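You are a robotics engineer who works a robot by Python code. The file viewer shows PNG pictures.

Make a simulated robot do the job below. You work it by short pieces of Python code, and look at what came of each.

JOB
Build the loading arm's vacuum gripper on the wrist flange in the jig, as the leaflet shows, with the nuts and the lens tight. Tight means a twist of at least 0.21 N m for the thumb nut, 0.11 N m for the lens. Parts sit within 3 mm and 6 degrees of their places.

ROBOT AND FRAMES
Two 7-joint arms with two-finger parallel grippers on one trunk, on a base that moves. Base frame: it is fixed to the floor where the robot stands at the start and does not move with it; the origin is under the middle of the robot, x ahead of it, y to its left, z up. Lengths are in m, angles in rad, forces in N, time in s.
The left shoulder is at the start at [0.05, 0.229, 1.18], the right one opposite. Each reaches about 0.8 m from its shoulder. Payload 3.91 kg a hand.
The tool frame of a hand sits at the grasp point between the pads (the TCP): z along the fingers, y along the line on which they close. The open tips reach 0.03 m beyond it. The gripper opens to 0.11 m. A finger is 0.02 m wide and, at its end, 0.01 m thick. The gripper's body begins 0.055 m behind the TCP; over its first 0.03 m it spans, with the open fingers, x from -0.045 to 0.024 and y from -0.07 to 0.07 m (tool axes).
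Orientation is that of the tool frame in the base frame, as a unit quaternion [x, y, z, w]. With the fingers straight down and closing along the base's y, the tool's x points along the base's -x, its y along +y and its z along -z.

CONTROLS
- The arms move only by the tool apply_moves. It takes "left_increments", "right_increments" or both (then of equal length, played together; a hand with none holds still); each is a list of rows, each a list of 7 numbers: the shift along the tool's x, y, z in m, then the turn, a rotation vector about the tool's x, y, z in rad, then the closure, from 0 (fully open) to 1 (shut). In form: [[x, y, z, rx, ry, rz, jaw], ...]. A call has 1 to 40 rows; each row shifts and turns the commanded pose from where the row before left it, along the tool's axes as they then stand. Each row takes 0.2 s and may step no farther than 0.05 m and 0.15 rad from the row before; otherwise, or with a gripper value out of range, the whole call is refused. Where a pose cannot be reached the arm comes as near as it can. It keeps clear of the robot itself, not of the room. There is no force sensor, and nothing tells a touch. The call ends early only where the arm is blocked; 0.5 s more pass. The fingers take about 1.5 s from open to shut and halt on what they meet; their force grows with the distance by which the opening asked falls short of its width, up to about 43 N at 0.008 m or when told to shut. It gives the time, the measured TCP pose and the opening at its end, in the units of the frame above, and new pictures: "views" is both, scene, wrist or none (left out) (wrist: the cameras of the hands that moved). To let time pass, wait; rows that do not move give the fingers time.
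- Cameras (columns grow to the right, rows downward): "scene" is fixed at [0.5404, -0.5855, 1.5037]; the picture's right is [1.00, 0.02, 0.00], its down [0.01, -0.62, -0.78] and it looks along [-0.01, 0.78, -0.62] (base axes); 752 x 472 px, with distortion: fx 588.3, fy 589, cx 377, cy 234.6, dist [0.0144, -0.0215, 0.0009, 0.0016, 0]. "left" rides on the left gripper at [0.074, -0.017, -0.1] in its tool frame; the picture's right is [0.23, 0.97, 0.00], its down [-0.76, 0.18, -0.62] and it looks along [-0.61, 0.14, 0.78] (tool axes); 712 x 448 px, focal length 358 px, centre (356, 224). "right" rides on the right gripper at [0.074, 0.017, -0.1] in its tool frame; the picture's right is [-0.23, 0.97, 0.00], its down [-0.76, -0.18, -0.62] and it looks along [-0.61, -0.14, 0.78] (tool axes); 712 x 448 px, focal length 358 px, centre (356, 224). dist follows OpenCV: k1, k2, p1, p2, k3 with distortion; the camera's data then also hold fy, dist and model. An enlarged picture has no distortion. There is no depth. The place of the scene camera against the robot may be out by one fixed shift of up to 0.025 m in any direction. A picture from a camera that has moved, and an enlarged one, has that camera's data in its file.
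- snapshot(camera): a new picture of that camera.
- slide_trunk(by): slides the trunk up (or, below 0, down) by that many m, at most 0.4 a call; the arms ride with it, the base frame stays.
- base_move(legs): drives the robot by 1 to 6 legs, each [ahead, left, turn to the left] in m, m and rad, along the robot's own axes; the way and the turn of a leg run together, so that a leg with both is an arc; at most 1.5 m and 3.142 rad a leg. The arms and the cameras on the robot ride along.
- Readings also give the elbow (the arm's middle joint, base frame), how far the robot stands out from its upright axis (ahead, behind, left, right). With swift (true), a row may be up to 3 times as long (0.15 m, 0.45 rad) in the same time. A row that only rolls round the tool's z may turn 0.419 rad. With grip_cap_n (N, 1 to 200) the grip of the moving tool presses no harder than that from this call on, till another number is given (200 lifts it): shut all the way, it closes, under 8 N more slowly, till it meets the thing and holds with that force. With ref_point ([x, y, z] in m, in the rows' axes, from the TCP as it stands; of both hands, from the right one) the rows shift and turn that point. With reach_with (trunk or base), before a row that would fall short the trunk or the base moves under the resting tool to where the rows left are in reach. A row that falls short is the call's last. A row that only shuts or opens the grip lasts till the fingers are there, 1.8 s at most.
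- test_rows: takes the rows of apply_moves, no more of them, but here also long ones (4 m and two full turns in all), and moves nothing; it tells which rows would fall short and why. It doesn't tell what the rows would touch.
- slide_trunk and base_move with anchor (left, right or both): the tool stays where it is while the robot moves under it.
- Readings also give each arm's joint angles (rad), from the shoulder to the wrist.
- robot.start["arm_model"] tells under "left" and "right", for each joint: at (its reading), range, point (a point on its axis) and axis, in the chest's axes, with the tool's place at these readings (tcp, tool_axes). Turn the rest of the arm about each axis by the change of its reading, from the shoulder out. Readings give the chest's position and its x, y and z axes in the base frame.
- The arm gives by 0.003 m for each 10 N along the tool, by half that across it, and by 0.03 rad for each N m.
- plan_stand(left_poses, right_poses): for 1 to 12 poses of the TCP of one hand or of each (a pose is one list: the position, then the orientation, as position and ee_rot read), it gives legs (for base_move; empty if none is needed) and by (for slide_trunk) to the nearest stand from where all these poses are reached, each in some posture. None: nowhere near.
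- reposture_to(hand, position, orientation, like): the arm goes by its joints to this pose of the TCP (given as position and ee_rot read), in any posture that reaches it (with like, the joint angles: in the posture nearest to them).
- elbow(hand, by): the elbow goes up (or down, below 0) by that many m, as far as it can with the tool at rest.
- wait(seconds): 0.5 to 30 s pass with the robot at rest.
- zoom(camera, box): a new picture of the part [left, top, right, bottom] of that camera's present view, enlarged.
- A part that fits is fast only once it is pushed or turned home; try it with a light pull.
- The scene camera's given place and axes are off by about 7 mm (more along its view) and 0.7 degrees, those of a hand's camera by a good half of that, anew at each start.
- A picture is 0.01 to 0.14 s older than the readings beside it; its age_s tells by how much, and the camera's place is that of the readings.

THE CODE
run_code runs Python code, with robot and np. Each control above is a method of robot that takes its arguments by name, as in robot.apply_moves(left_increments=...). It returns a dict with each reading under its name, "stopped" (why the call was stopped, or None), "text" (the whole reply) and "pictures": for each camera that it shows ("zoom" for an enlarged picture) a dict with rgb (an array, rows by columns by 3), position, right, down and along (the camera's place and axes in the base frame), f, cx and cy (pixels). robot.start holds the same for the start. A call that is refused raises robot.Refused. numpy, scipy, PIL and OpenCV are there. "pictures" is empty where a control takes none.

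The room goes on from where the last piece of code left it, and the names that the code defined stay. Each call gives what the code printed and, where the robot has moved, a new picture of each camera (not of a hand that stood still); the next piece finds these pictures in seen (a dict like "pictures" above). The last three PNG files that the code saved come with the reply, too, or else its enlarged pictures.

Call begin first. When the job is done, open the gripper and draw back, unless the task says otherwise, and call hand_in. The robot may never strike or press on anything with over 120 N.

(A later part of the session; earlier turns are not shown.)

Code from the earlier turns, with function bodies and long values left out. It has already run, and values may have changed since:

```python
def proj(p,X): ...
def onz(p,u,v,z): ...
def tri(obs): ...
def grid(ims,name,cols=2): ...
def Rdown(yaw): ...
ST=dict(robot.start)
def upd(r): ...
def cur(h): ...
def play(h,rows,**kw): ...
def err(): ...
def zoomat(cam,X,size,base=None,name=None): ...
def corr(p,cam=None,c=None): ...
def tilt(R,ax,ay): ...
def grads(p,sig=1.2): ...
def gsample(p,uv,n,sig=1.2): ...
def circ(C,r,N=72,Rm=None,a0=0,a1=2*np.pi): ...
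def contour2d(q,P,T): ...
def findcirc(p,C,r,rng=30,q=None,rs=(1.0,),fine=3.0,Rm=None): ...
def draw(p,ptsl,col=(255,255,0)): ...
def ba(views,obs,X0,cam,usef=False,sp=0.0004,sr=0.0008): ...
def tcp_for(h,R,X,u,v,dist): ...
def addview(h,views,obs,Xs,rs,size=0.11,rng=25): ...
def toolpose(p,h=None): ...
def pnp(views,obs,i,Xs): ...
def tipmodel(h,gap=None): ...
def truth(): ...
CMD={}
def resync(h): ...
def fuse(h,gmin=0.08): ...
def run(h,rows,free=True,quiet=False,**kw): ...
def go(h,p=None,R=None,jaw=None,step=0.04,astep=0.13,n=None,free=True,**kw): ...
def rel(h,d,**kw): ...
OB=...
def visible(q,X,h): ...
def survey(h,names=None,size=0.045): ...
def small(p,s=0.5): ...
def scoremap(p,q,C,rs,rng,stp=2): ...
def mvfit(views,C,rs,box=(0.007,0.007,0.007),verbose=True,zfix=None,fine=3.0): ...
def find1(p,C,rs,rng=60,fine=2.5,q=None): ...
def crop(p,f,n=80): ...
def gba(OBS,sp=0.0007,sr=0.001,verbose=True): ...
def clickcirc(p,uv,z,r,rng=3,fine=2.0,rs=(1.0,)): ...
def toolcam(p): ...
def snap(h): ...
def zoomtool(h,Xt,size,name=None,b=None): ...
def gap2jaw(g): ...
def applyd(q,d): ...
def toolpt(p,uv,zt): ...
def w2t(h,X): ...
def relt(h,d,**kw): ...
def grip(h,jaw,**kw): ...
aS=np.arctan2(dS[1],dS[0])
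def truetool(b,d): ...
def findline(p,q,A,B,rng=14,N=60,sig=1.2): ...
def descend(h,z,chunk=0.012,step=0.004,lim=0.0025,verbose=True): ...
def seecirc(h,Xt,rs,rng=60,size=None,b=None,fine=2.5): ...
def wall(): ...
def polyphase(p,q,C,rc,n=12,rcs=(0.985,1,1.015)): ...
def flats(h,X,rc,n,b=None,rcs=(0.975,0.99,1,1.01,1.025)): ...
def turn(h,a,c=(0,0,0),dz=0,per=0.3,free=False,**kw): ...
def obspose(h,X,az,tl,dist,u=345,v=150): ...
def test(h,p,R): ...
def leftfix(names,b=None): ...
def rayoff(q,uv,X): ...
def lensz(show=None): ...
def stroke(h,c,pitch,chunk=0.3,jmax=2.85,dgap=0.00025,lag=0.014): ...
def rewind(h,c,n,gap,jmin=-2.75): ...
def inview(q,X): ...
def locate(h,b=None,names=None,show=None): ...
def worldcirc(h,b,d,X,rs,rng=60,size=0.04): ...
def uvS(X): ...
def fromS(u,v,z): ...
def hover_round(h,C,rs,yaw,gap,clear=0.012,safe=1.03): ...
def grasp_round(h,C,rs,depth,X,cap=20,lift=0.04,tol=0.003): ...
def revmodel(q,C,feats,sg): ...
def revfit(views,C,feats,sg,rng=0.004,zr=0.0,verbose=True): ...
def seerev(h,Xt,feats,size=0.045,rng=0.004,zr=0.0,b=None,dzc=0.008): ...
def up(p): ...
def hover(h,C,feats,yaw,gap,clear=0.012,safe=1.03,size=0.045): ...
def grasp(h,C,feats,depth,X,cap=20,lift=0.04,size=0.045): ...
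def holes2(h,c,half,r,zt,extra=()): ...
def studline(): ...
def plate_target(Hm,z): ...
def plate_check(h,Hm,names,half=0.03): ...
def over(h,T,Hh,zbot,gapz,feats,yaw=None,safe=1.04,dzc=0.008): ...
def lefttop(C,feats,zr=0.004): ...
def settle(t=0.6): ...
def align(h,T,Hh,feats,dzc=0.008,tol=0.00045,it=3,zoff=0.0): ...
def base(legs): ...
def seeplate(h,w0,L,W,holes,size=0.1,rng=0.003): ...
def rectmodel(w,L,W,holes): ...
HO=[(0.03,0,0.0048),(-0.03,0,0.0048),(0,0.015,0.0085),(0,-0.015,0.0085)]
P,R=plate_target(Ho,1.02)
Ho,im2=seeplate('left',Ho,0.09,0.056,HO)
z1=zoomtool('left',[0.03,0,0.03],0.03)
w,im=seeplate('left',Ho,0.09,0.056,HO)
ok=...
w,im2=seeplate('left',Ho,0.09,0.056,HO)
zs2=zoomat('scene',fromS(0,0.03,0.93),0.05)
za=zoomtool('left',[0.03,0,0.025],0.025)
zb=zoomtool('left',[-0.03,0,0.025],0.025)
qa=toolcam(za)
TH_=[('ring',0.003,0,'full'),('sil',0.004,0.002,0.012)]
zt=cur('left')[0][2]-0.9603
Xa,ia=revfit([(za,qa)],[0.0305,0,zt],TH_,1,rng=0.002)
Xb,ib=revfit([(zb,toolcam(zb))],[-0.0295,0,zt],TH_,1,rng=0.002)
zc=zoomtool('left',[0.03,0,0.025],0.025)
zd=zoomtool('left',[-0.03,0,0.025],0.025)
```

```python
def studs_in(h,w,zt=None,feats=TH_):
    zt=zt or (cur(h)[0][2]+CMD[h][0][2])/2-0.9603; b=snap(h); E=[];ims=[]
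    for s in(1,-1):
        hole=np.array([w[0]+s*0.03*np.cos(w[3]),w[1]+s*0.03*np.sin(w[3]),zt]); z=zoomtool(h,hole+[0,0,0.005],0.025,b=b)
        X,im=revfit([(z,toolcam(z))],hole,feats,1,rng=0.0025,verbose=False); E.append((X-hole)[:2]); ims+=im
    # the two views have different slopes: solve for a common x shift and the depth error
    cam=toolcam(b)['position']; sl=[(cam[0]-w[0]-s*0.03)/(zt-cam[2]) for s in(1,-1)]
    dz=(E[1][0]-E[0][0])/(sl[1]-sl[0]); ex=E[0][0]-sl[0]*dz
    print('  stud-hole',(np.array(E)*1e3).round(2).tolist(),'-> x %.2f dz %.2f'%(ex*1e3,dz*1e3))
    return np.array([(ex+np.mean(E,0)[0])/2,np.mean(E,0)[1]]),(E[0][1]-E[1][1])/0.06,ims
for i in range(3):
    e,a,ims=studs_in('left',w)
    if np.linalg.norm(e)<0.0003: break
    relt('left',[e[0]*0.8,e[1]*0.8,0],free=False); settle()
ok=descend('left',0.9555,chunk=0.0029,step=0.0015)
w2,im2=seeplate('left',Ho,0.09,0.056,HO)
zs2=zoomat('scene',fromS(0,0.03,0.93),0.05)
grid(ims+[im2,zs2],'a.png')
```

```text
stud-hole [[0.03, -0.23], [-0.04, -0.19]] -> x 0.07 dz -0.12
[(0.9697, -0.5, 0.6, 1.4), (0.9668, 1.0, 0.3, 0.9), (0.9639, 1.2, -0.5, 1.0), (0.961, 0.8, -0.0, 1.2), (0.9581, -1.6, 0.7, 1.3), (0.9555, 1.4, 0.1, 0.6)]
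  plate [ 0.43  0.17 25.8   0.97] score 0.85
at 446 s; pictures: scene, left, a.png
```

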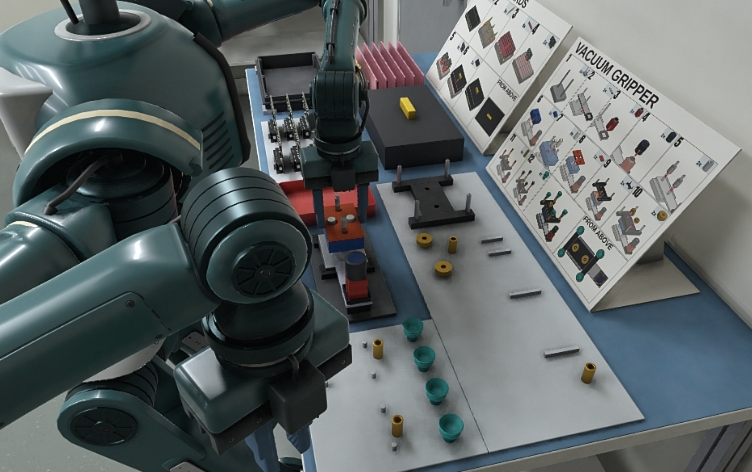

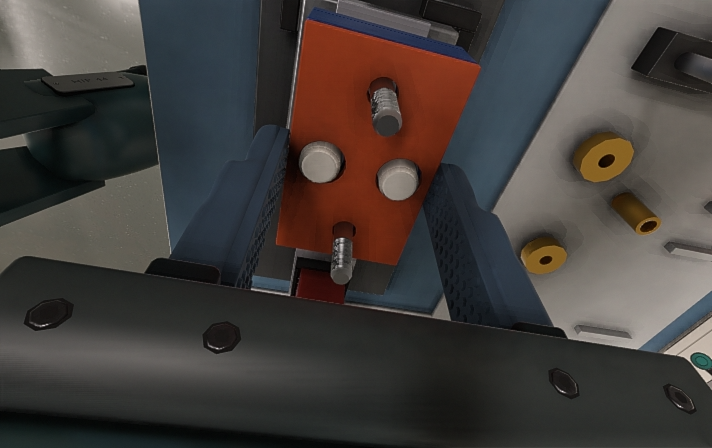

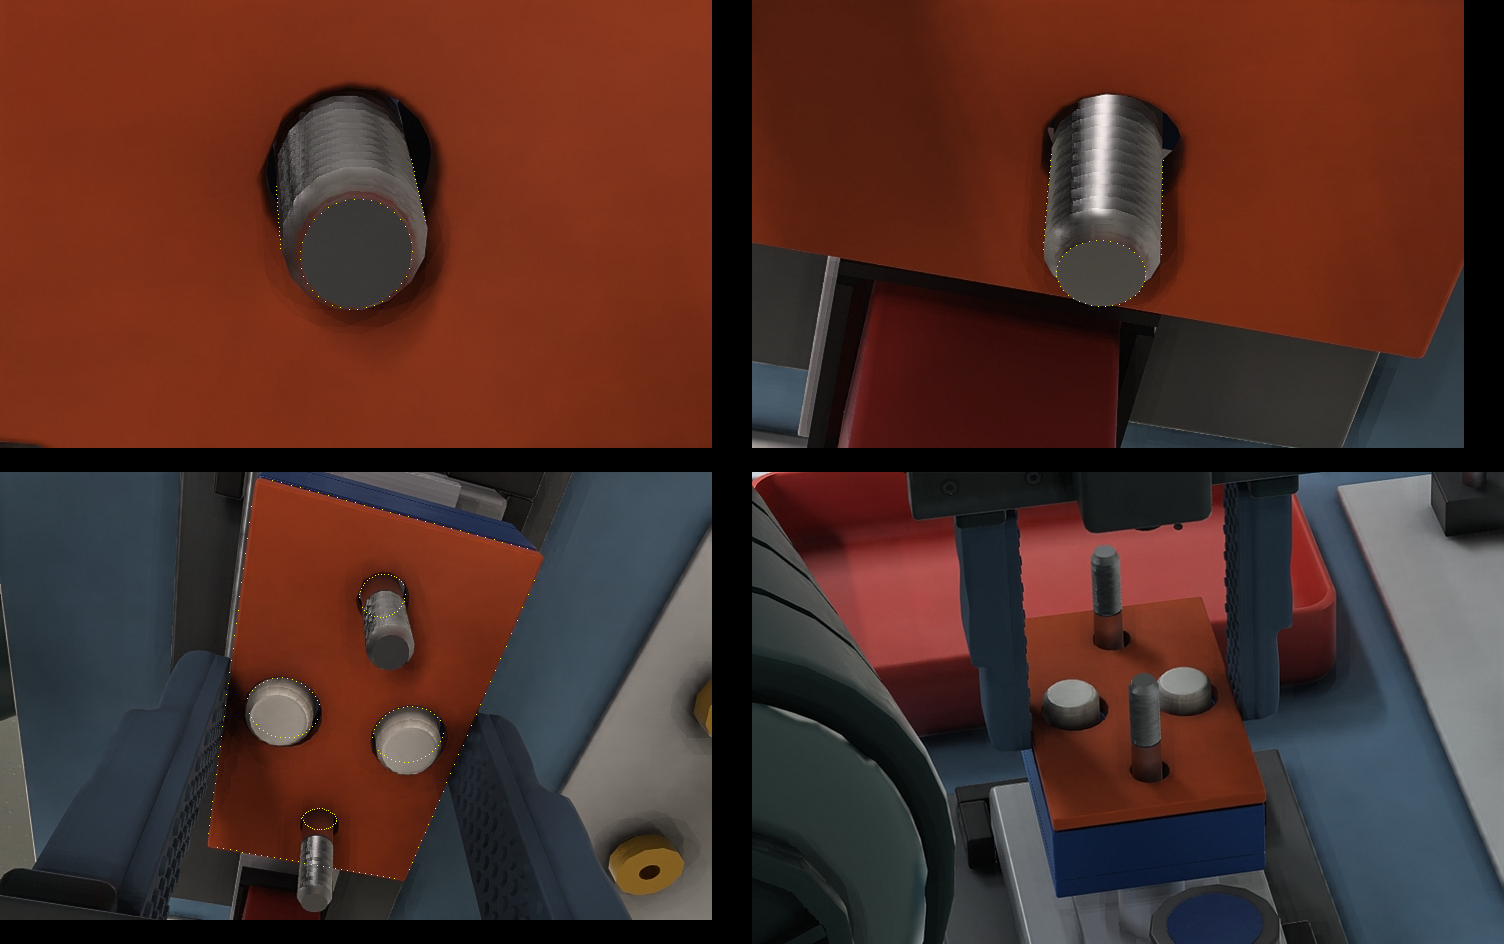

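```python
grip('left',gap2jaw(0.07)); rel('left',[0,0,0.03],step=0.012); rel('left',[0,0,0.06])
zs2=zoomat('scene',fromS(0,0.03,0.93),0.05)
FC=np.array([0.638,0.35,0.867])
go('left',[FC[0],FC[1],1.04],Rdown(aS-np.pi),jaw=gap2jaw(0.074)); go('left',[FC[0]-0.005,FC[1]+0.02,1.0]); settle(); print(err(),ST['left_joint angles'])
b=snap('left'); d=locate('left',b,['n1','n2','slB'])
zo=zoomat('left',FC,0.17,base=b); qo=applyd(corr(zo),d)
zs3=zoomat('scene',FC+[0,0,0.01],0.05)
grid([zo,zs3,zs2],'a.png')
```

```text
err mm [ 1.2 -1.2  0. ] mrad [-2.1 -3.  -1.7] [1.733, 0.695, -1.758, 1.653, 1.688, -1.475, -0.627]
locate [ 0.  -0.  -0.4  0.7  0.6 -1. ] {'n1': 0.9, 'n2': 38.7, 'slB': 0.8}
at 452 s; pictures: scene, left, a.png
```

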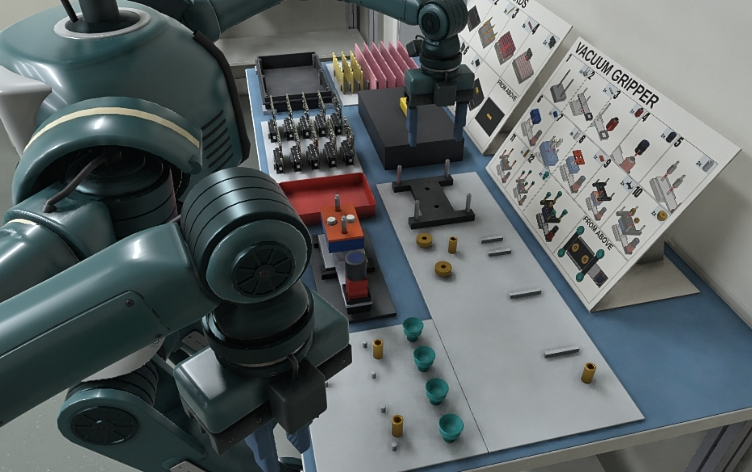

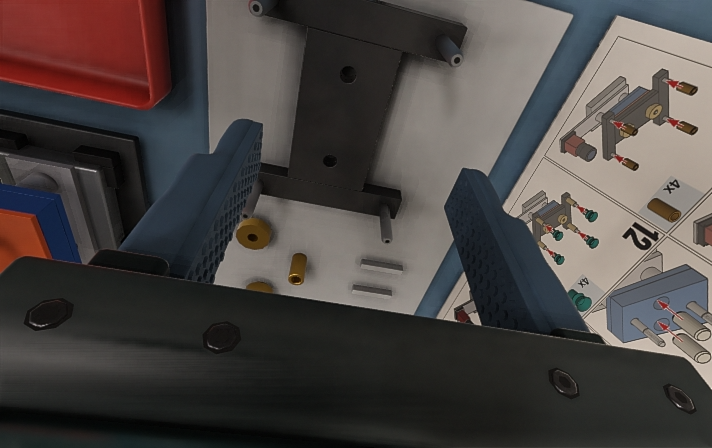

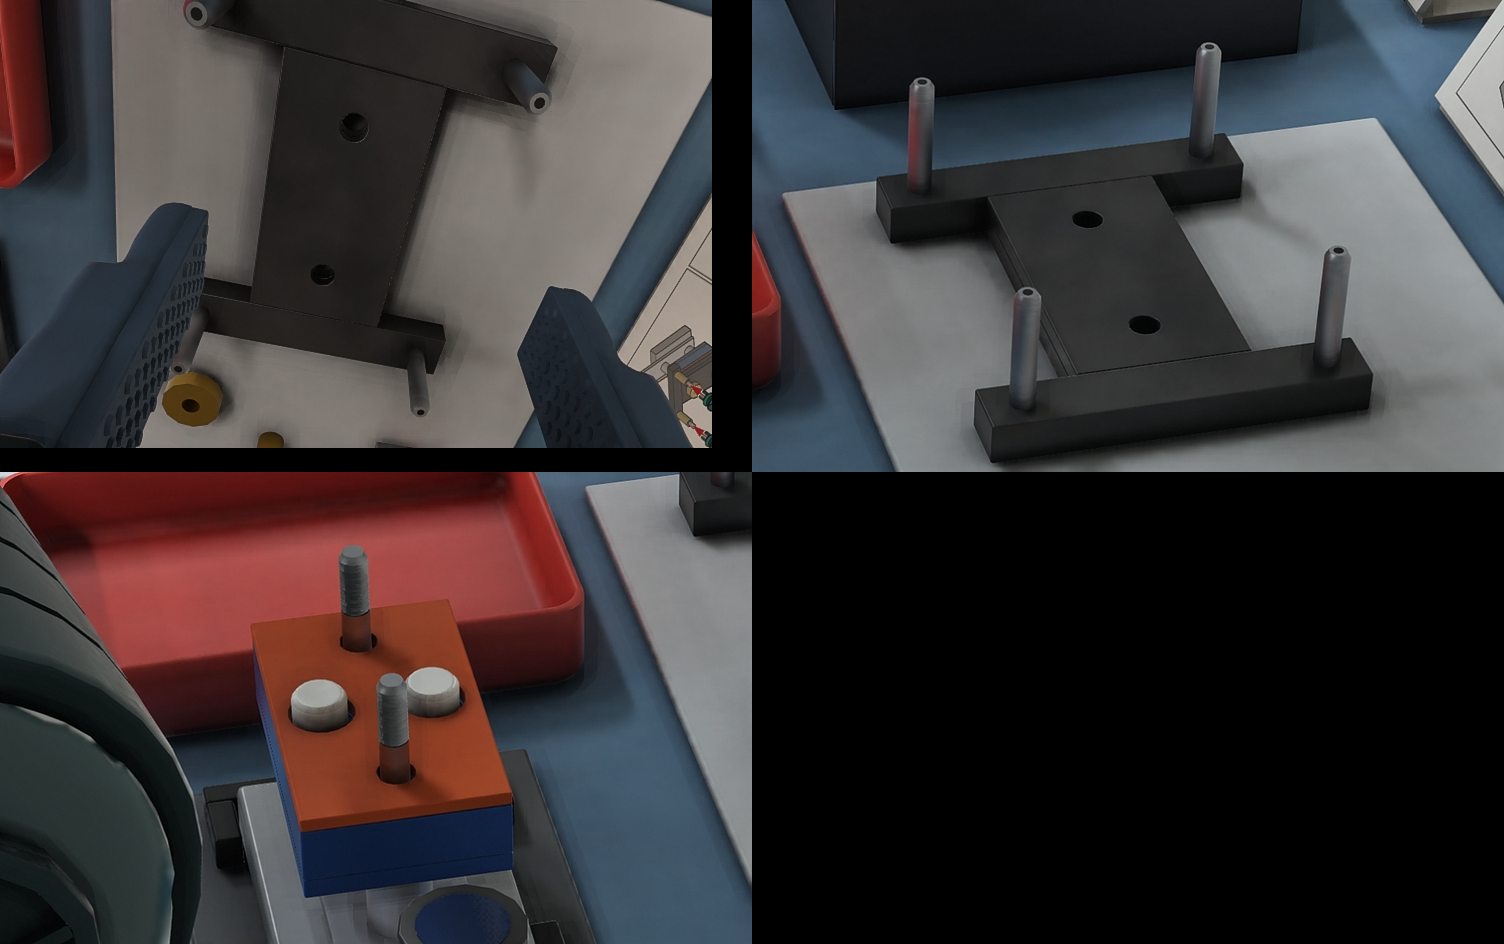

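```python
S=corr(zs3)
def T2(a,c_): 
    X,res=tri([(qo,a[0]+.5,a[1]+.5),(S,c_[0]-752+.5,c_[1]+.5)]); print(X.round(4),[r.tolist() for r in res]); return X
h1=T2((354,127),(1087,219)); h2=T2((322,274),(1144.5,324.5))
pins=[T2((196,13),(922,81)),T2((540,103),(1208.5,46.5)),T2((421,412),(1338,250.5)),T2((178,369),(1028,292))]
ed=[T2((285,47),(989,196)),T2((446,89),(1153,177)),T2((378,327),(1251,351)),T2((251,302),(1078,375)),T2((437,372),(1371,371))]
FC=(h1+h2)/2; dv=pins[0]+pins[1]-pins[2]-pins[3]; aF=np.arctan2(dv[1],dv[0]); print(aF,np.arctan2(*(h1-h2)[1::-1]),np.linalg.norm(h1-h2))
for X in pins+ed: print((Rdown(aF-np.pi).T@(X-FC)*1e3).round(1))
print('bar height',rayoff(S,(993-752,462),onz(S,991-752,426,FC[2])))
```

```text
[0.6266 0.3711 0.8685] [[-0.1, -0.1], [0.1, -0.0]]
[0.6416 0.3129 0.8686] [[0.4, 0.2], [-0.6, 0.1]]
[0.5725 0.3881 0.9089] [[0.3, 0.2], [-0.3, -0.1]]
[0.6656 0.4122 0.9087] [[-0.8, -0.4], [0.7, -0.2]]
[0.6959 0.296  0.9089] [[-0.5, -0.3], [0.7, -0.3]]
[0.6029 0.2716 0.909 ] [[0.1, 0.0], [-0.1, -0.0]]
[0.5953 0.3831 0.8688] [[0.3, 0.2], [-0.3, -0.0]]
[0.6491 0.3968 0.8682] [[0.5, 0.3], [-0.6, 0.1]]
[0.674  0.3005 0.8683] [[-0.9, -0.5], [1.4, -0.4]]
[0.6203 0.2864 0.8684] [[-0.1, -0.0], [0.1, -0.0]]
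[0.7099 0.2914 0.8684] [[-1.4, -0.8], [2.4, -0.9]]
1.8253817250810114 1.82286531841835 0.060097913796100445
[ 60.1 -48.  -40.3]
[ 60.   48.1 -40.2]
[-60.1  48.1 -40.3]
[-60.3 -48.  -40.4]
[ 49.6 -27.3  -0.3]
[49.2 28.3  0.4]
[-50.2  28.2   0.2]
[-50.3 -27.4   0.2]
[-68.1  60.6   0.2]
bar height [0.59435212 0.26006526 0.85512901]
at 452 s; pictures: none, as the robot has not moved
```

```python
FC[2]=0.8685
def seeframe(h,w0,rng=0.003):
    from scipy.optimize import minimize
    w0=np.array(w0,float); z=zoomtool(h,w0[:3]+[0.005,0,0],0.11); q=toolcam(z)
    def model(w):
        c,s=np.cos(w[3]),np.sin(w[3]); Rm=np.array([[c,-s,0],[s,c,0],[0,0,1]]); Ps=[];Ts=[]
        for x in(0.03,-0.03):
            P,T=circ([x,0,0],0.0046,40); Ps.append(P);Ts.append(T)
        for sg in(-1,1):
            for t in (np.linspace(0.02,0.048,20),np.linspace(-0.048,-0.025,12)):
                Ps.append(np.c_[t,0*t+sg*0.028,0*t]);Ts.append(np.tile([1.,0,0],(len(t),1)))
        return np.vstack(Ps)@Rm.T+w[:3],np.vstack(Ts)@Rm.T
    def sc(w):
        uv,n=contour2d(q,*model(w)); return np.sqrt(gsample(z,uv[None]-0.5,n[None],1.2)).mean()
    P,T=model(w0); uv,n=contour2d(q,P,T); J=np.stack([(proj(q,P+e*1e-4)-uv)/1e-4 for e in np.eye(3)],0)
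    g=np.arange(-rng,rng+1e-9,0.0002); G=np.stack(np.meshgrid(g,g,np.arange(-0.002,0.0021,0.0005)),-1).reshape(-1,3)
    s=np.sqrt(gsample(z,uv[None]-0.5+np.einsum('gk,knd->gnd',G,J),n[None],1.6)).mean(1); w=w0+np.r_[G[s.argmax()],0]
    U_=np.array([1e-4,1e-4,3e-4,3e-3]); r=minimize(lambda x:-sc(w+x*U_),np.zeros(4),method='Nelder-Mead',options=dict(initial_simplex=np.vstack([np.zeros(4),np.eye(4)]),xatol=0.02,fatol=1e-5))
    w=w+r.x*U_; print('  frame',(w*1e3).round(2),'score',round(-r.fun,2))
    im=np.clip(z['rgb'].astype(float)*1.8,0,255).astype(np.uint8)
    return w,draw(im,[proj(q,model(w)[0])-.5])
go('left',[FC[0],FC[1],0.96],Rdown(aF-np.pi),jaw=gap2jaw(0.07)); go('left',[FC[0],FC[1],0.912],step=0.015); settle(); print(err())
w,im0=seeframe('left',np.r_[w2t('left',FC),0])
assert np.hypot(*w[:2])<0.003
relt('left',[w[0],w[1],0]); descend('left',0.8878,chunk=0.03,step=0.008); settle()
w,im1=seeframe('left',[0,0,0.02,0])
assert np.hypot(*w[:2])<0.003
grip('left',1.0,grip_cap_n=200); print(ST['left_finger_gap'],err())
rel('left',[0,0,0.04],n=4); print(ST['left_finger_gap'],err())
Hq,im2=seeframe('left',w)
zs2=zoomat('scene',FC+[0,0,0.045],0.05)
grid([im0,im1,im2,zs2],'a.png')
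```

```text
err mm [0.2 0.4 0.5] mrad [-1.2 -1.2 -4.9]
  frame [-0.44 -0.38 43.82  1.47] score 0.81
[(0.8878, -0.4, 0.6, 1.1)]
  frame [-0.63  0.29 20.3  -5.  ] score 0.87
0.0558 err mm [-0.3  0.3  1.5] mrad [-0.7 -3.8 -5.4]
0.0558 err mm [0.3 0.5 1.5] mrad [-0.7 -3.8 -5.4]
  frame [-0.99  0.3  20.81 -5.15] score 1.03
at 459 s; pictures: scene, left, a.png
```

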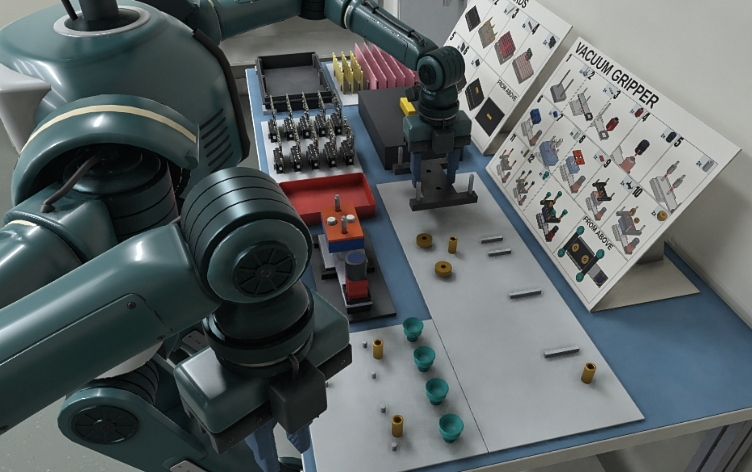

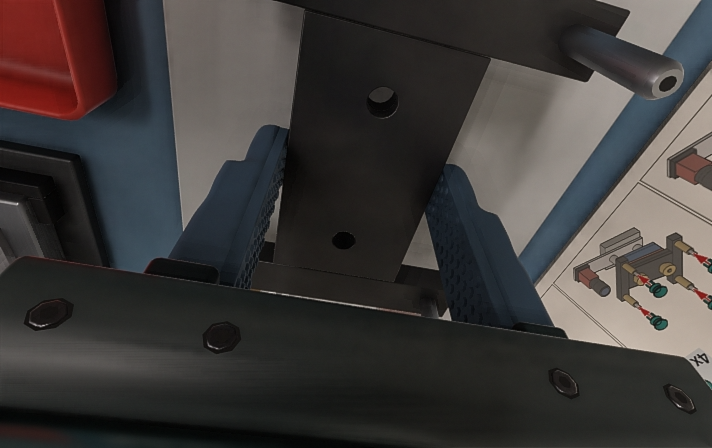

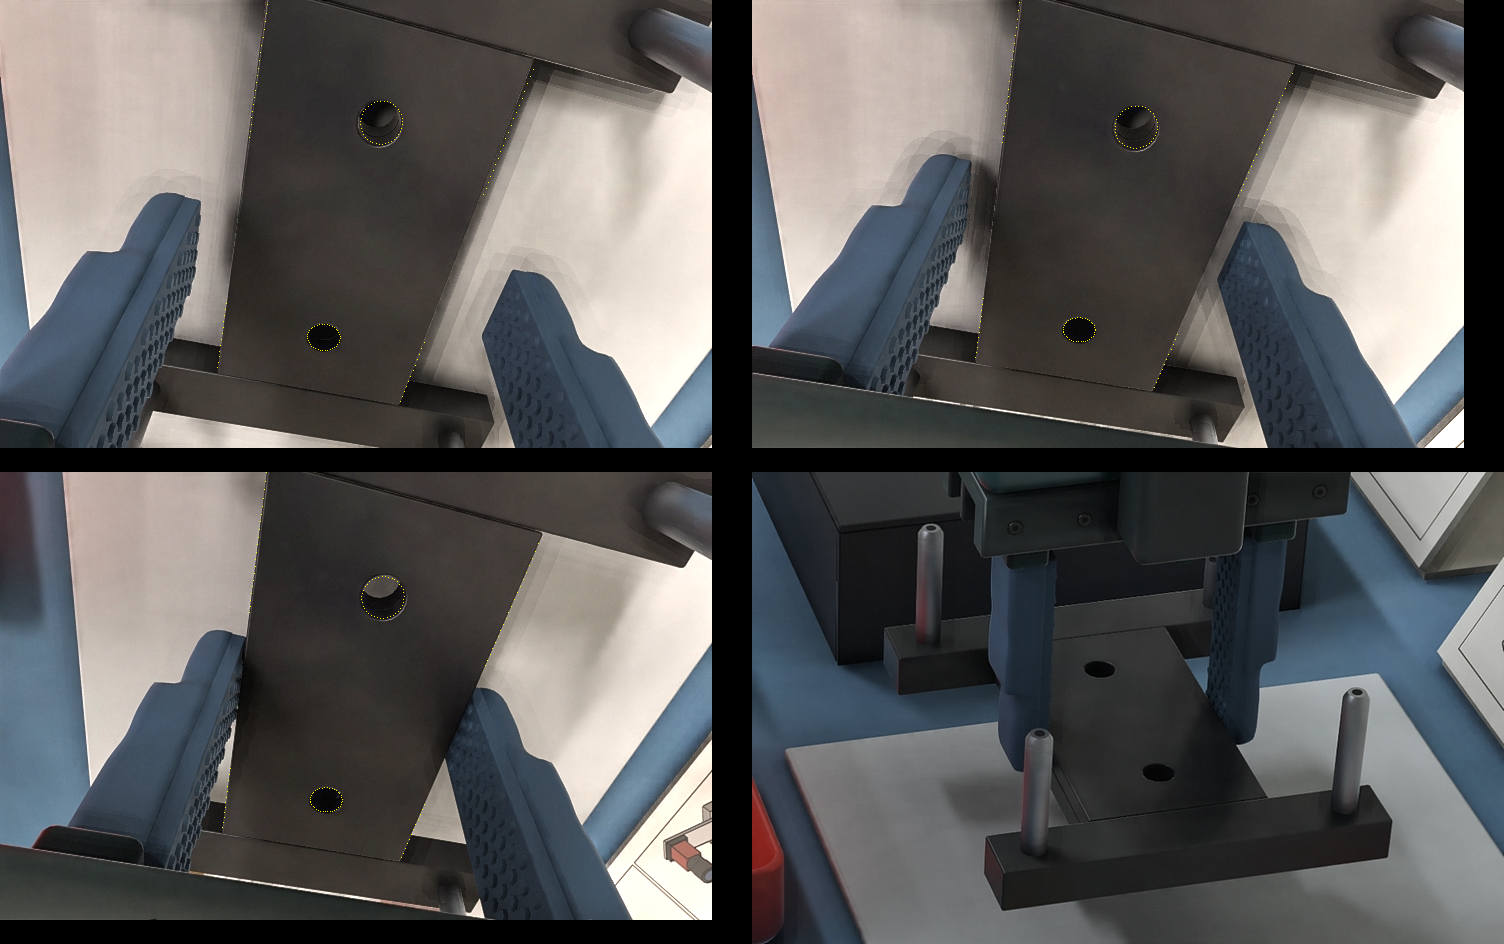

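```python
Hq[3]=-0.003
P,R=plate_target(Hq,1.025)
rel('left',[0,0,0.095],step=0.03); go('left',P,R,step=0.02); print(err(),ST['left_finger_gap'],ST['left_joint angles'])
go('left',[P[0],P[1],0.9603+0.0343+0.005],step=0.012); settle(); print(err())
Hq2,im2=seeframe('left',Hq)
b=snap('left'); d=locate('left',b,['n1','n2','slB'],show='l.png')
e,a=plate_check('left',Hq2,['n1','n2','slB'])
zs2=zoomat('scene',fromS(0,0.03,0.975),0.05); S=corr(zs2)
zt=truetool(b,d)[0][2]-Hq2[2]
for k in('st1','st2'):
    X0=OB[k]*[1,1,0]+[0,0,zt]; f=find1(zs2,X0,[0.0047],14,q=S); print(k,(uvS(onz(S,*f['uv'],zt))-uvS(OB[k]))*1e3)
z1=zoomtool('left',[0.03,0,0.028],0.03)
grid([im2,np.clip(z1['rgb']*2.0,0,255).astype(np.uint8),zs2],'a.png')
```

```text
err mm [ 1.1 -0.4  0.6] mrad [ 4.4 -0.9  3.7] 0.0558 [1.82, 0.408, -1.662, 2.206, 1.761, -1.447, 0.199]
err mm [-0.1 -0.3 -0.1] mrad [ 0.9  1.6 -2.2]
  frame [-1.75  0.55 21.78 -0.77] score 0.89
locate [-0.   0.5 -0.7  0.7 -1.4 -1.5] {'n1': 0.6, 'n2': 0.8, 'slB': 1.7}
locate [-0.   0.5 -0.7  0.7 -1.4 -1.5] {'n1': 0.6, 'n2': 0.8, 'slB': 1.7}
stud-hole (tool) mm [[0.19, -0.34], [0.36, -0.31]] stud z in tool 40.3 tilt [-0.6  0.5]
st1 [ 0.08405855  3.05635659 18.86716003]
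st2 [ 0.17294117  2.56126812 18.56716003]
at 464 s; pictures: scene, left, l.png, a.png
```

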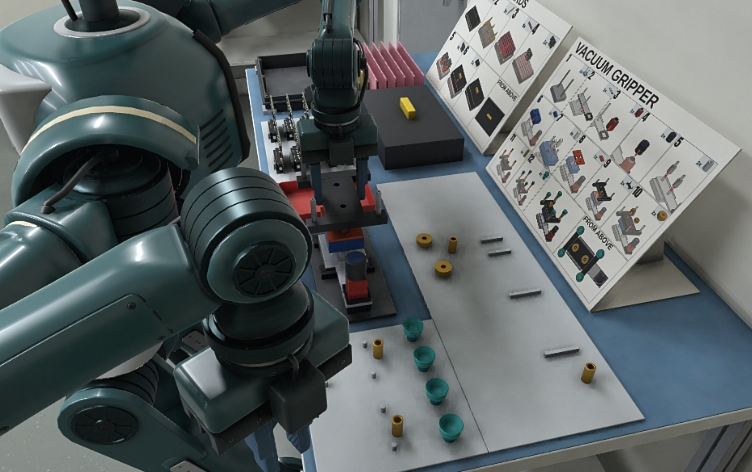

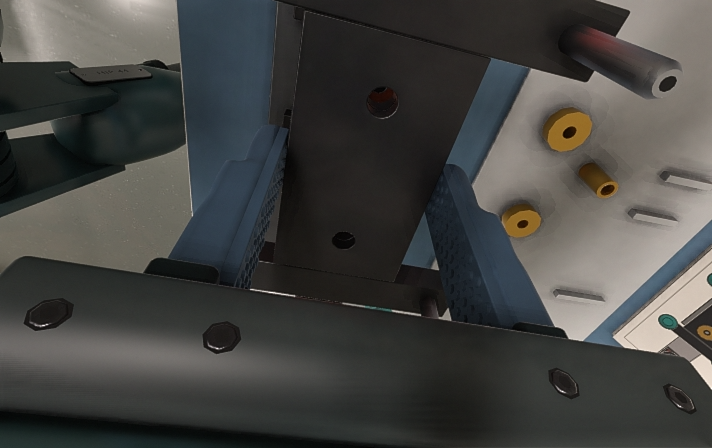

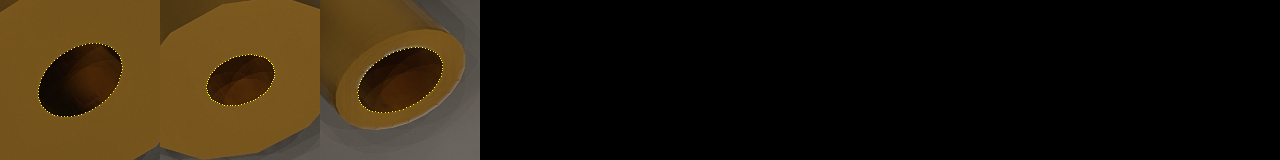

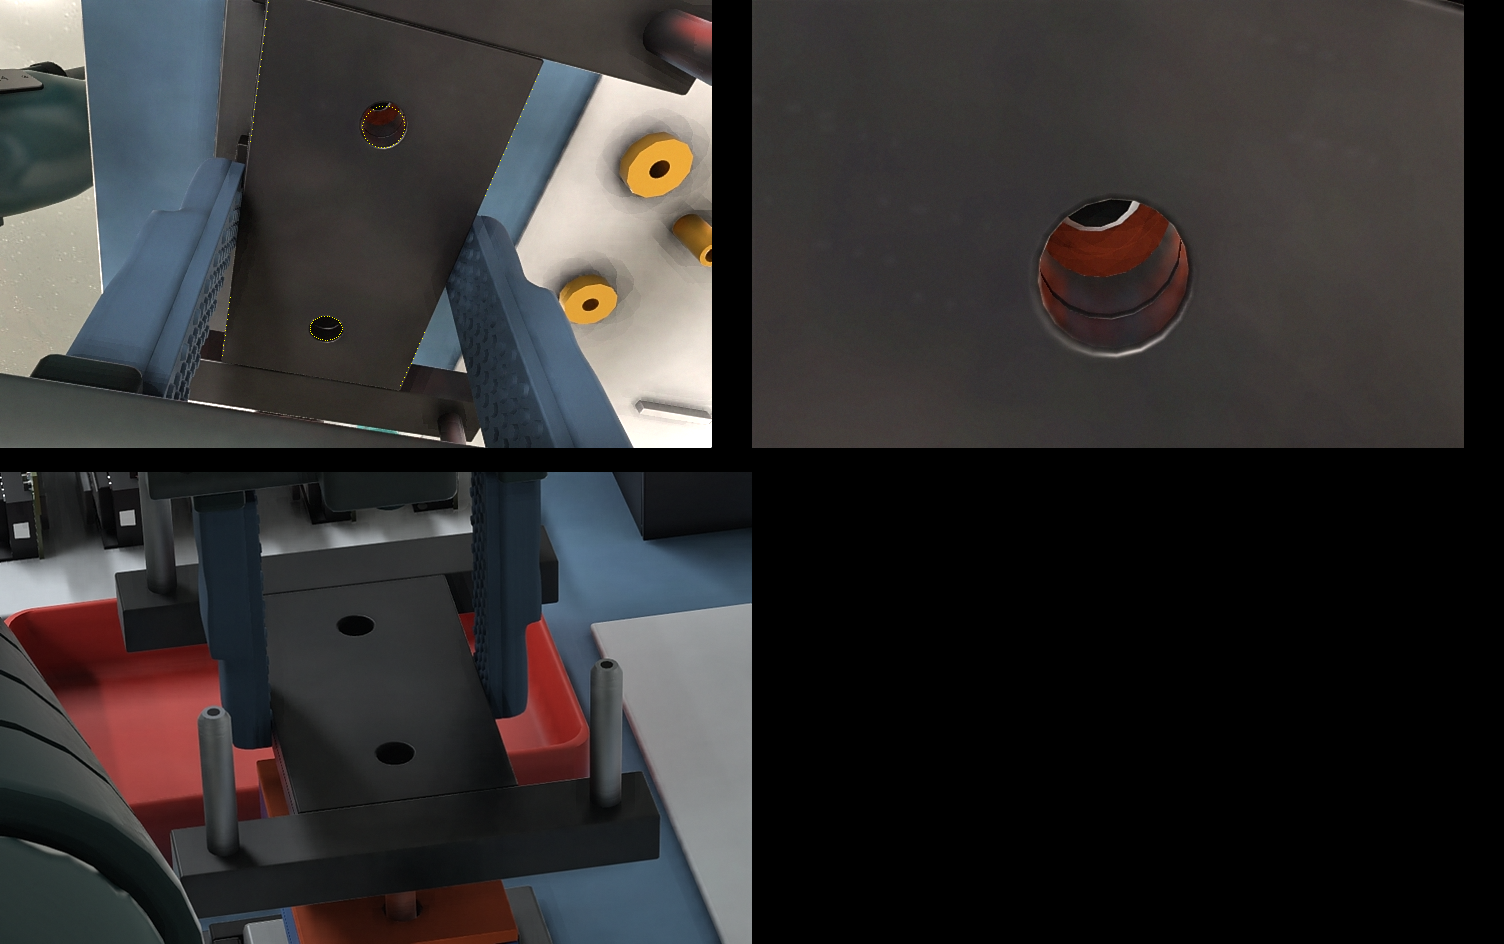

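```python
q=toolcam(z1)
Xs,_=revfit([(z1,q)],[0.029,0,0.0403],[('ring',0.003,0,'far')],1,rng=0.0015)
ph=onz(q,1113.5-752,276,0.0205); pl=onz(q,1037-752,277,0.0205); print('hole',ph*1e3,np.linalg.norm(ph-pl))
print('far edge of stud',onz(q,1097-752,225,0.0403)*1e3)
Hq=np.array([-0.0008,0.00035,0.0205,-0.002])
relt('left',[-0.0006,-0.0003,0]); settle()
ok=descend('left',0.986,chunk=0.0045,step=0.002)
if ok: ok=descend('left',0.9795,chunk=0.007,step=0.0025)
settle(); e,a,ims=studs_in('left',Hq,feats=[('ring',0.003,0,'full')])
grid(ims,'a.png')
```

```text
fit [ 2.872e+01 -2.000e-02  4.030e+01] score 1.16
hole [29.22199858  0.12706266 20.5       ] 0.004900785237888212
far edge of stud [25.99665847  0.88126173 40.3       ]
[(0.9952, -0.7, -0.4, -0.3), (0.9907, -0.1, 1.0, 0.6), (0.9862, 0.5, 1.3, 0.4), (0.986, -0.8, -0.9, 1.0)]
[(0.9795, 0.7, -1.5, 0.9)]
  stud-hole [[0.44, -0.04], [-0.08, 0.07]] -> x 0.77 dz -0.98
at 470 s; pictures: scene, left, a.png
```

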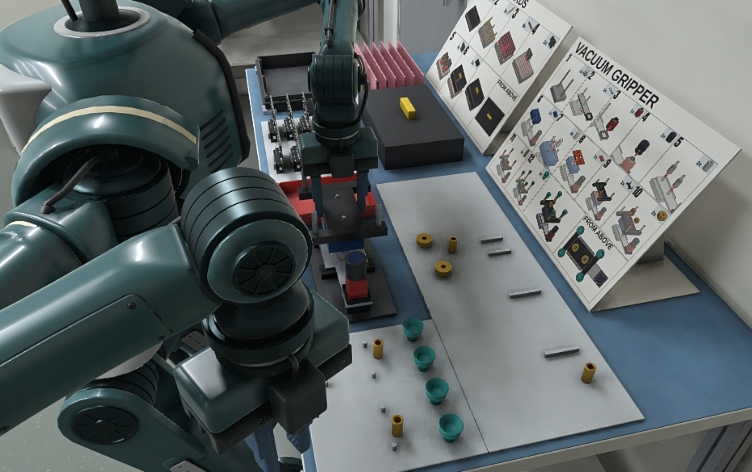

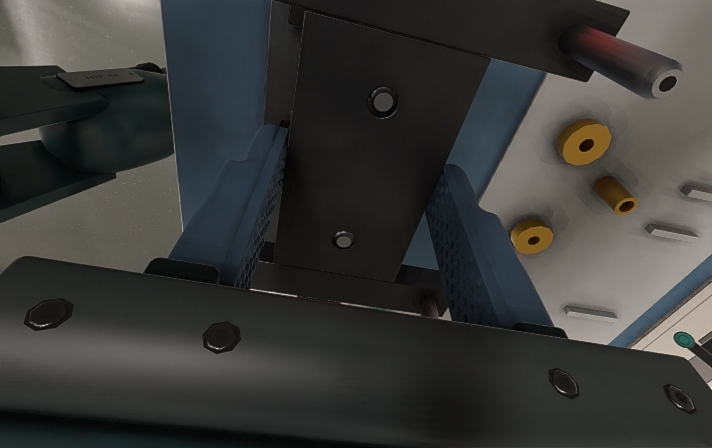

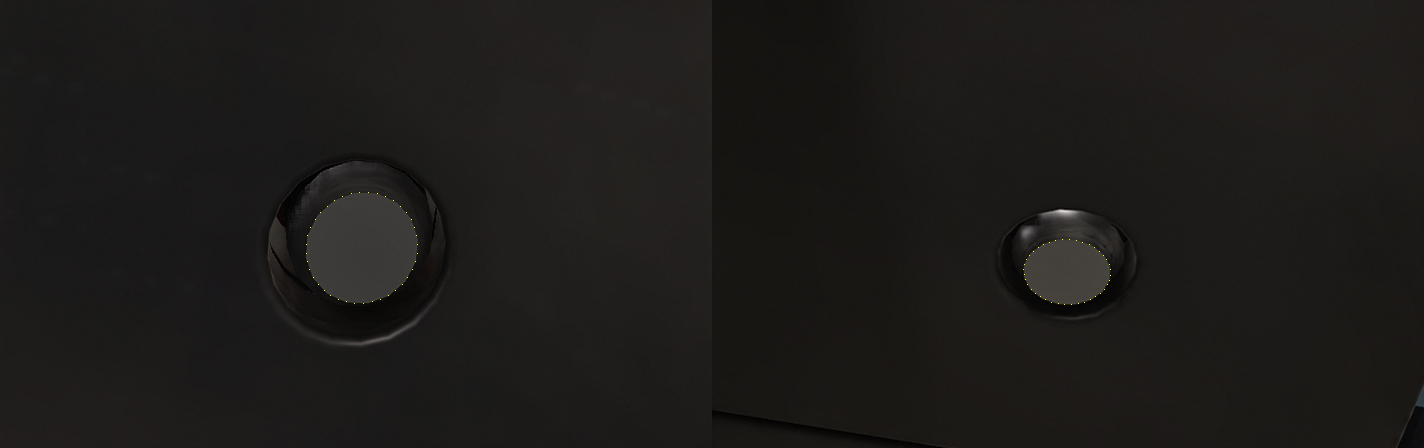

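```python
relt('left',[0.0004,0,0],free=False)
ok=descend('left',0.962,chunk=0.003,step=0.0015,lim=0.003)
zs2=zoomat('scene',fromS(0,0.0,0.93),0.05)
e,a,ims=studs_in('left',Hq,feats=TH_)
grid(ims+[np.clip(zs2['rgb']*1.5,0,255).astype(np.uint8)],'a.png')
```

```text
[(0.9765, -1.8, 1.3, 1.1), (0.9735, -0.7, -0.7, 1.2), (0.9705, -0.2, -0.6, 0.6), (0.9675, -0.1, 0.1, -1.6), (0.9645, 1.5, 1.1, 0.6), (0.962, 1.4, 1.0, 2.9)]
  stud-hole [[0.14, -0.57], [1.01, -0.42]] -> x -0.41 dz 1.40
at 475 s; pictures: scene, left, a.png
```

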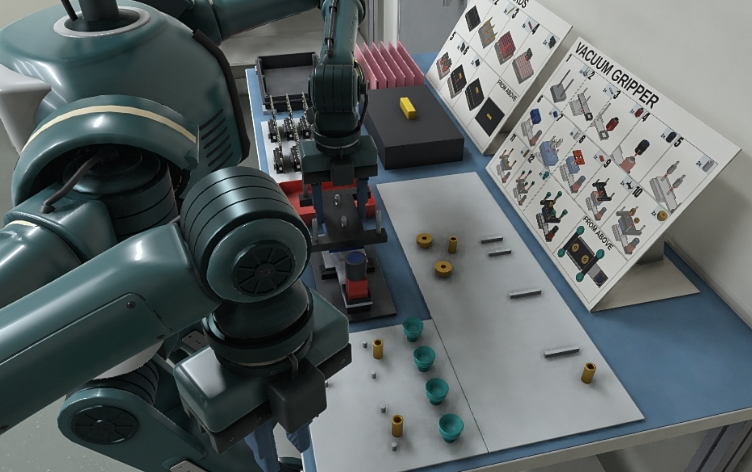

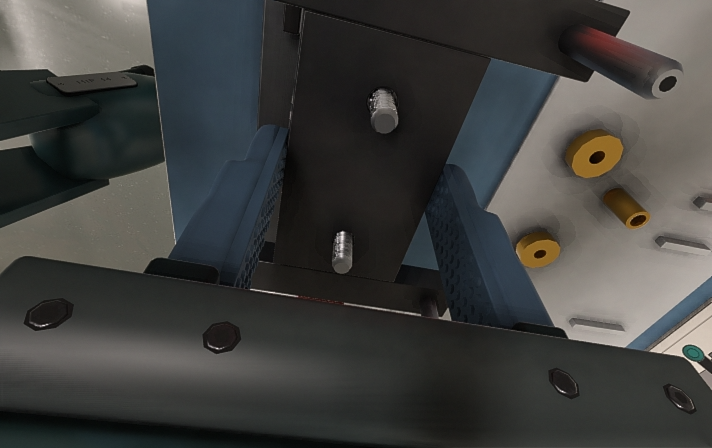

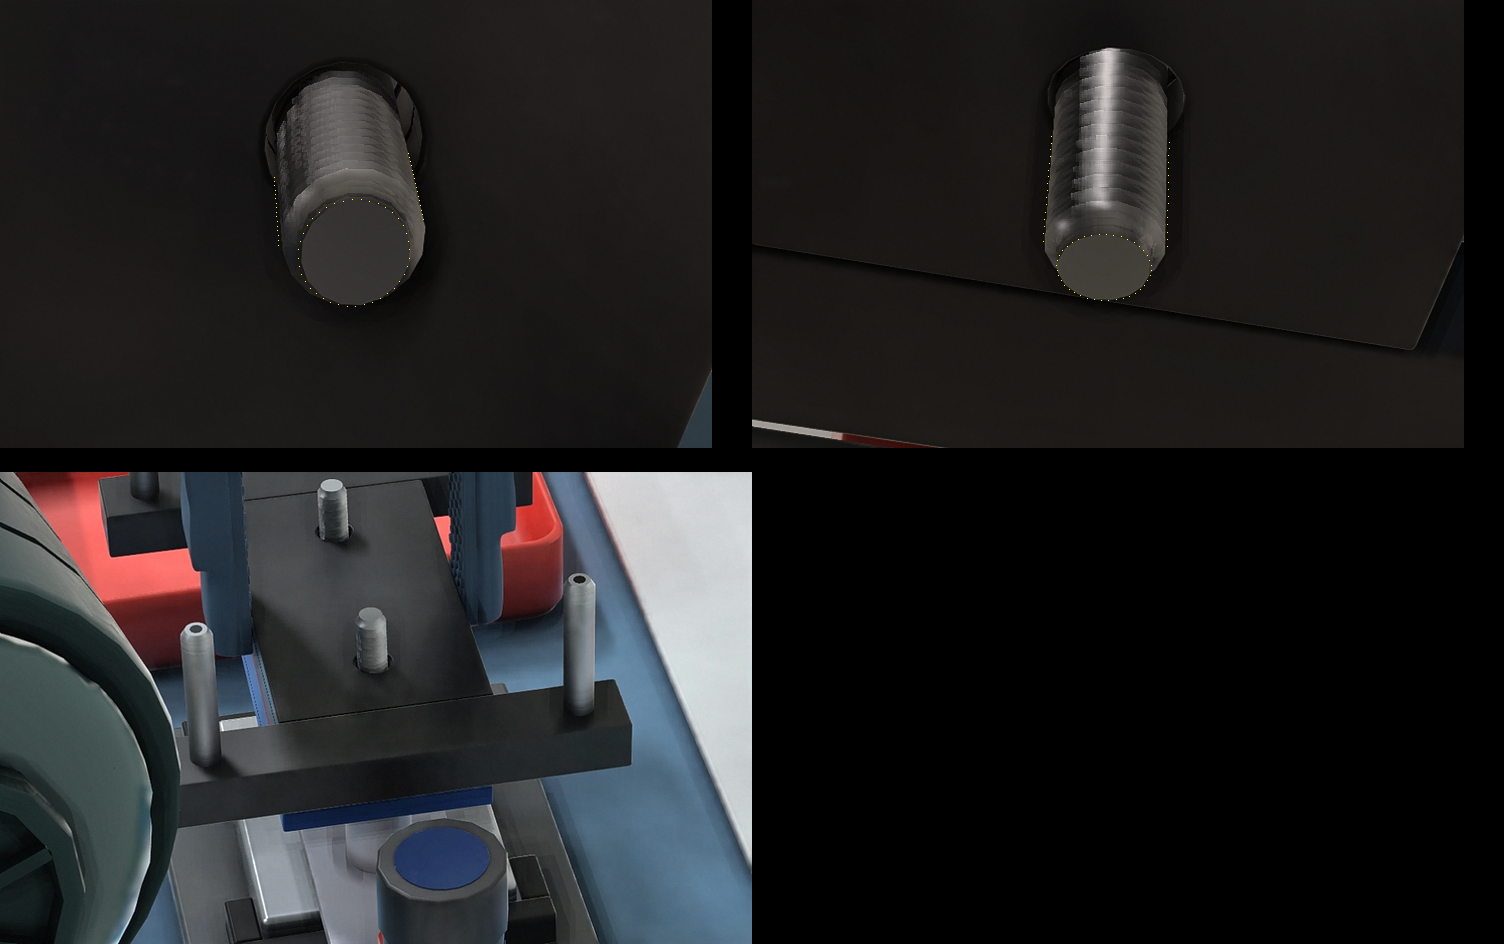

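```python
rel('left',[0,0,0.002],free=False); grip('left',gap2jaw(0.07)); rel('left',[0,0,0.03],step=0.012); rel('left',[0,0,0.075])
go('left',fromS(0.055,0.05,1.08)); base([[-0.055,0,0]])
go('left',fromS(0.0,0.055,1.09),Rdown(aS-np.pi),jaw=0.0); go('left',fromS(0.0,0.06,1.08)); settle(); print(err())
b=snap('left'); d=locate('left',b,['n1','n2','slB'])
PIN=[('ring',0.0012,0,'full'),('ring',0.0026,0,'full'),('sil',0.0035,0.004,0.035)]
def twoview(h,b,d,X0,feats,rng=0.003,zr=0.002,size=0.04,dz=0.008):
    z=zoomat(h,X0-[0,0,dz],size,base=b); q=applyd(corr(z),d); s=zoomat('scene',X0,0.05)
    X,ims=revfit([(z,q),(s,corr(s))],X0,feats,-1,rng=rng,zr=zr,verbose=False); return X,ims
IMS=[]
for k,X0,ft in [('p0',fromS(-0.048,0.09,0.9845),PIN),('p1',fromS(0.048,0.09,0.9845),PIN),('p2',fromS(0.048,-0.03,0.9845),PIN),('p3',fromS(-0.048,-0.03,0.9845),PIN),('st1',OB['st1'],TH_),('st2',OB['st2'],TH_),('lens',OB['lens'],[('ring',0.01147,0,'full')])]:
    if inview(corr(b),X0):
        X,ims=twoview('left',b,d,X0,ft); print(k,(uvS(X)*1e3).round(2)); IMS+=[small(i,0.5) for i in ims]
        if k[0]=='p': OB[k]=X
grid(IMS,'a.png',4)
```

```text
['robot x, y, heading: [0.1482, 0.0591, 0.25]', 'chest position: [0.1505, 0.0595, 1.1799]']
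err mm [-1.4  0.  -0.7] mrad [ 0.2 -1.4 -0.9]
locate [ 0.1  0.3 -0.4  0.8 -1.1 -1. ] {'n1': 0.5, 'n2': 0.5, 'slB': 1.3}
p0 [-47.82  90.63 984.72]
p1 [ 48.28  89.33 985.3 ]
p2 [ 47.93 -29.67 985.08]
p3 [-48.53 -29.25 985.08]
st1 [2.200e-01 5.978e+01 9.607e+02]
st2 [-2.5000e-01 -6.0000e-02  9.6072e+02]
lens [ 2.9000e-01 -8.9290e+01  9.5264e+02]
at 483 s; pictures: scene, right, left, a.png
```

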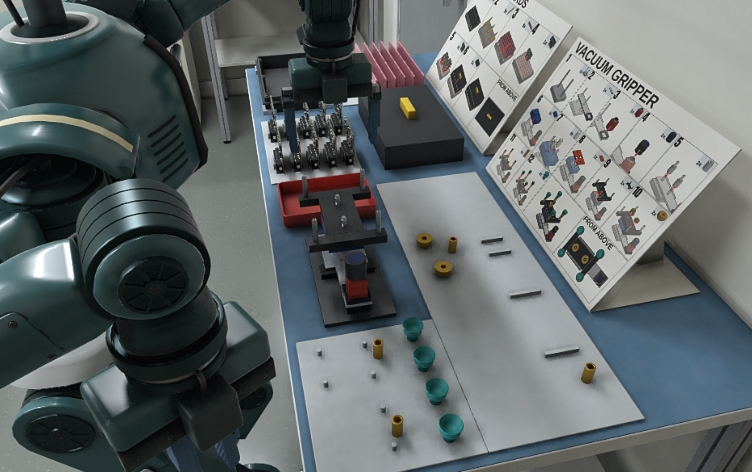

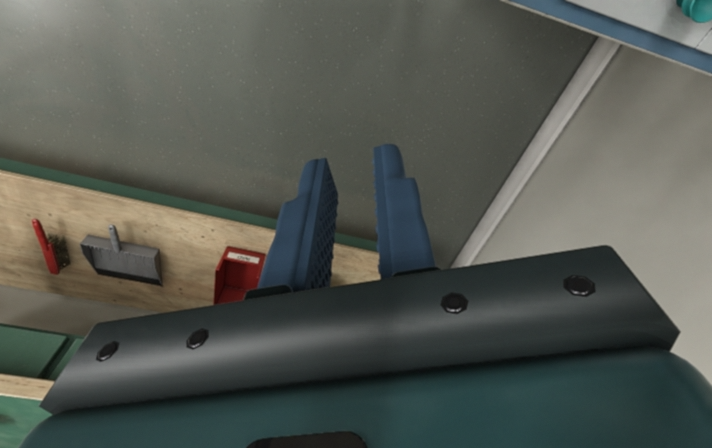

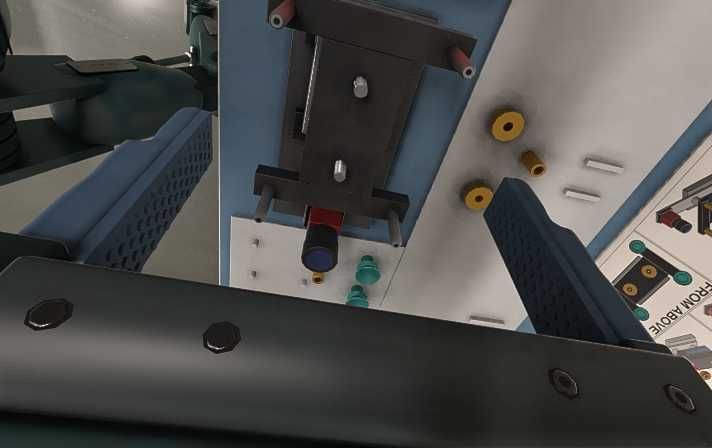

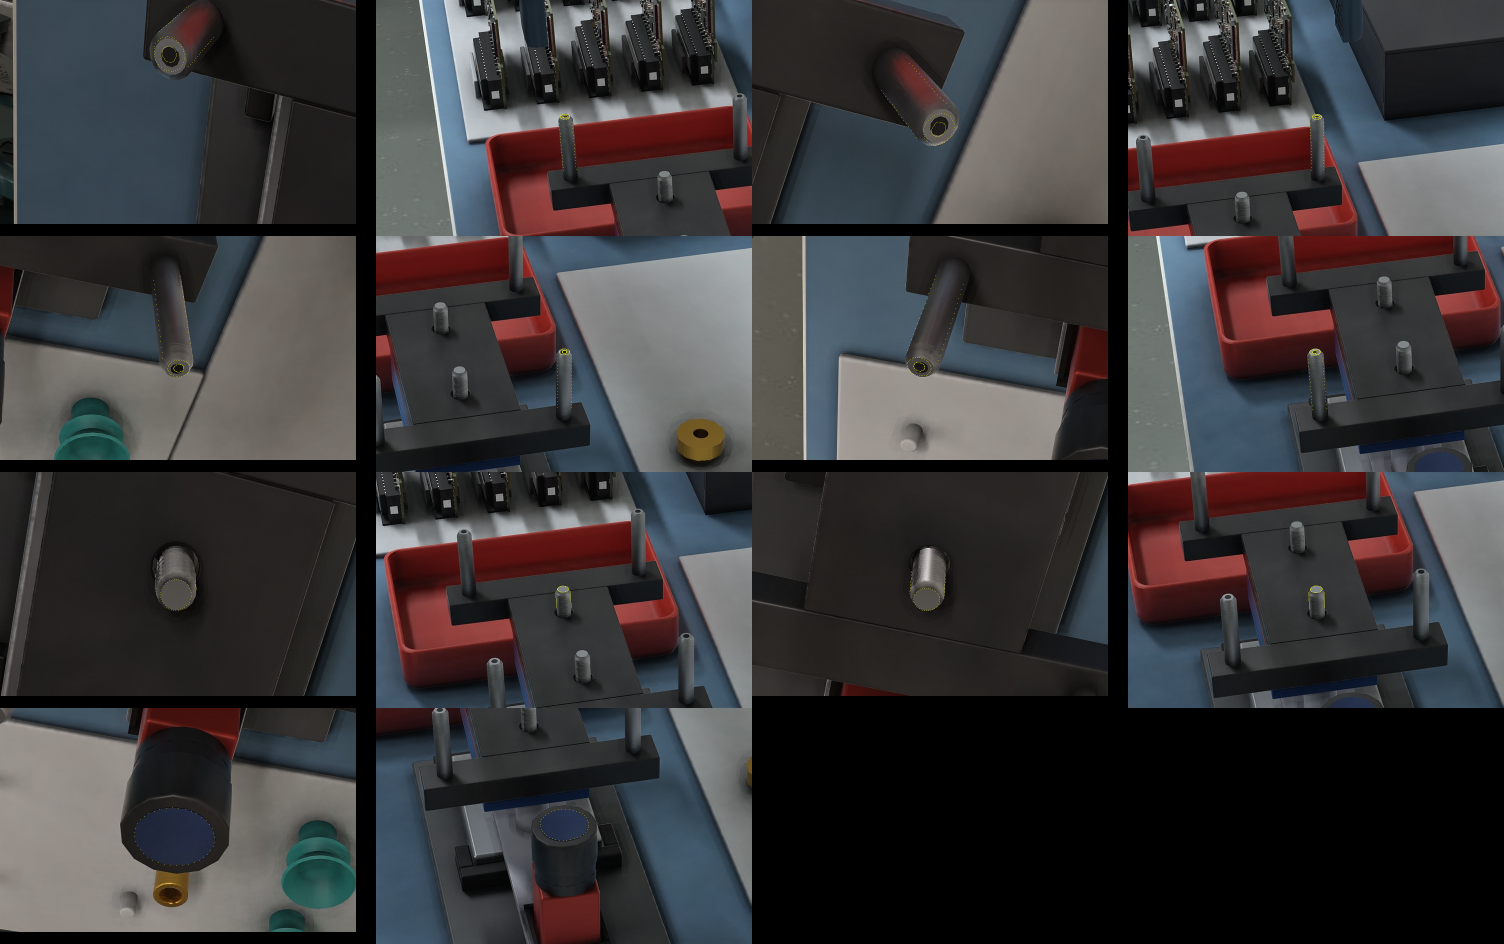

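```python
NUT=[('ring',0.0042,0,'full'),('ring',0.0138,0,'full')]
def picknut(h,k,yaw):
    C=OB[k].copy(); C[2]=0.869
    X,im0=hover(h,C,NUT,yaw,0.04); assert np.hypot(*X[:2])<0.0035
    e,im1=flats(h,X,0.014,12)
    relt(h,[X[0],X[1],0]); turn(h,e,free=True)
    assert descend(h,0.869+0.03-0.0088,chunk=0.05,step=0.008,verbose=False); settle()
    X,im1=seerev(h,[0,0,0.0212],NUT); assert np.hypot(*X[:2])<0.003
    if np.hypot(*X[:2])>0.0007: relt(h,[X[0]*0.7,X[1]*0.7,0],free=False)
    grip(h,1.0,grip_cap_n=20); print('gap',ST[h+'_finger_gap'],err())
    rel(h,[0,0,0.04],n=3); X,im2=seerev(h,[0,0,0.0212],NUT); print('gap',ST[h+'_finger_gap'])
    e,im3=flats(h,X,0.014,12); X2,Xr,_=seecirc(h,X,[0.0042])
    return X,[im0,im1,im2,im3]
OB['st1']=fromS(0.0003,0.0597,0.9604); OB['st2']=fromS(-0.0002,-0.0002,0.9604)
Hn,ims=picknut('left','n1',0.3)
grid(ims,'a.png')
```

```text
err mm [-1.7  0.3  0.5] mrad [-0.4 -0.6 -1.8] [1.644, 0.269, -1.92, 1.442, 1.688, -1.255, 1.197]
  fit [-0.26 -1.34 42.1 ] score 0.97
  flats off 0.163 rc 14.0
  fit [ 0.26 -0.04 21.2 ] score 0.99
gap 0.026 err mm [0.3 0.1 1.4] mrad [-0.1 -2.   0.9]
  fit [ 0.33  0.18 21.2 ] score 0.7
gap 0.026
  flats off -0.002 rc 13.86
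  seen [ 0.38  0.15 21.2 ] r 4.345 by-size [ 2.61 -0.42 17.38] q 0.94 0.23 1.0
at 492 s; pictures: scene, left, a.png
```

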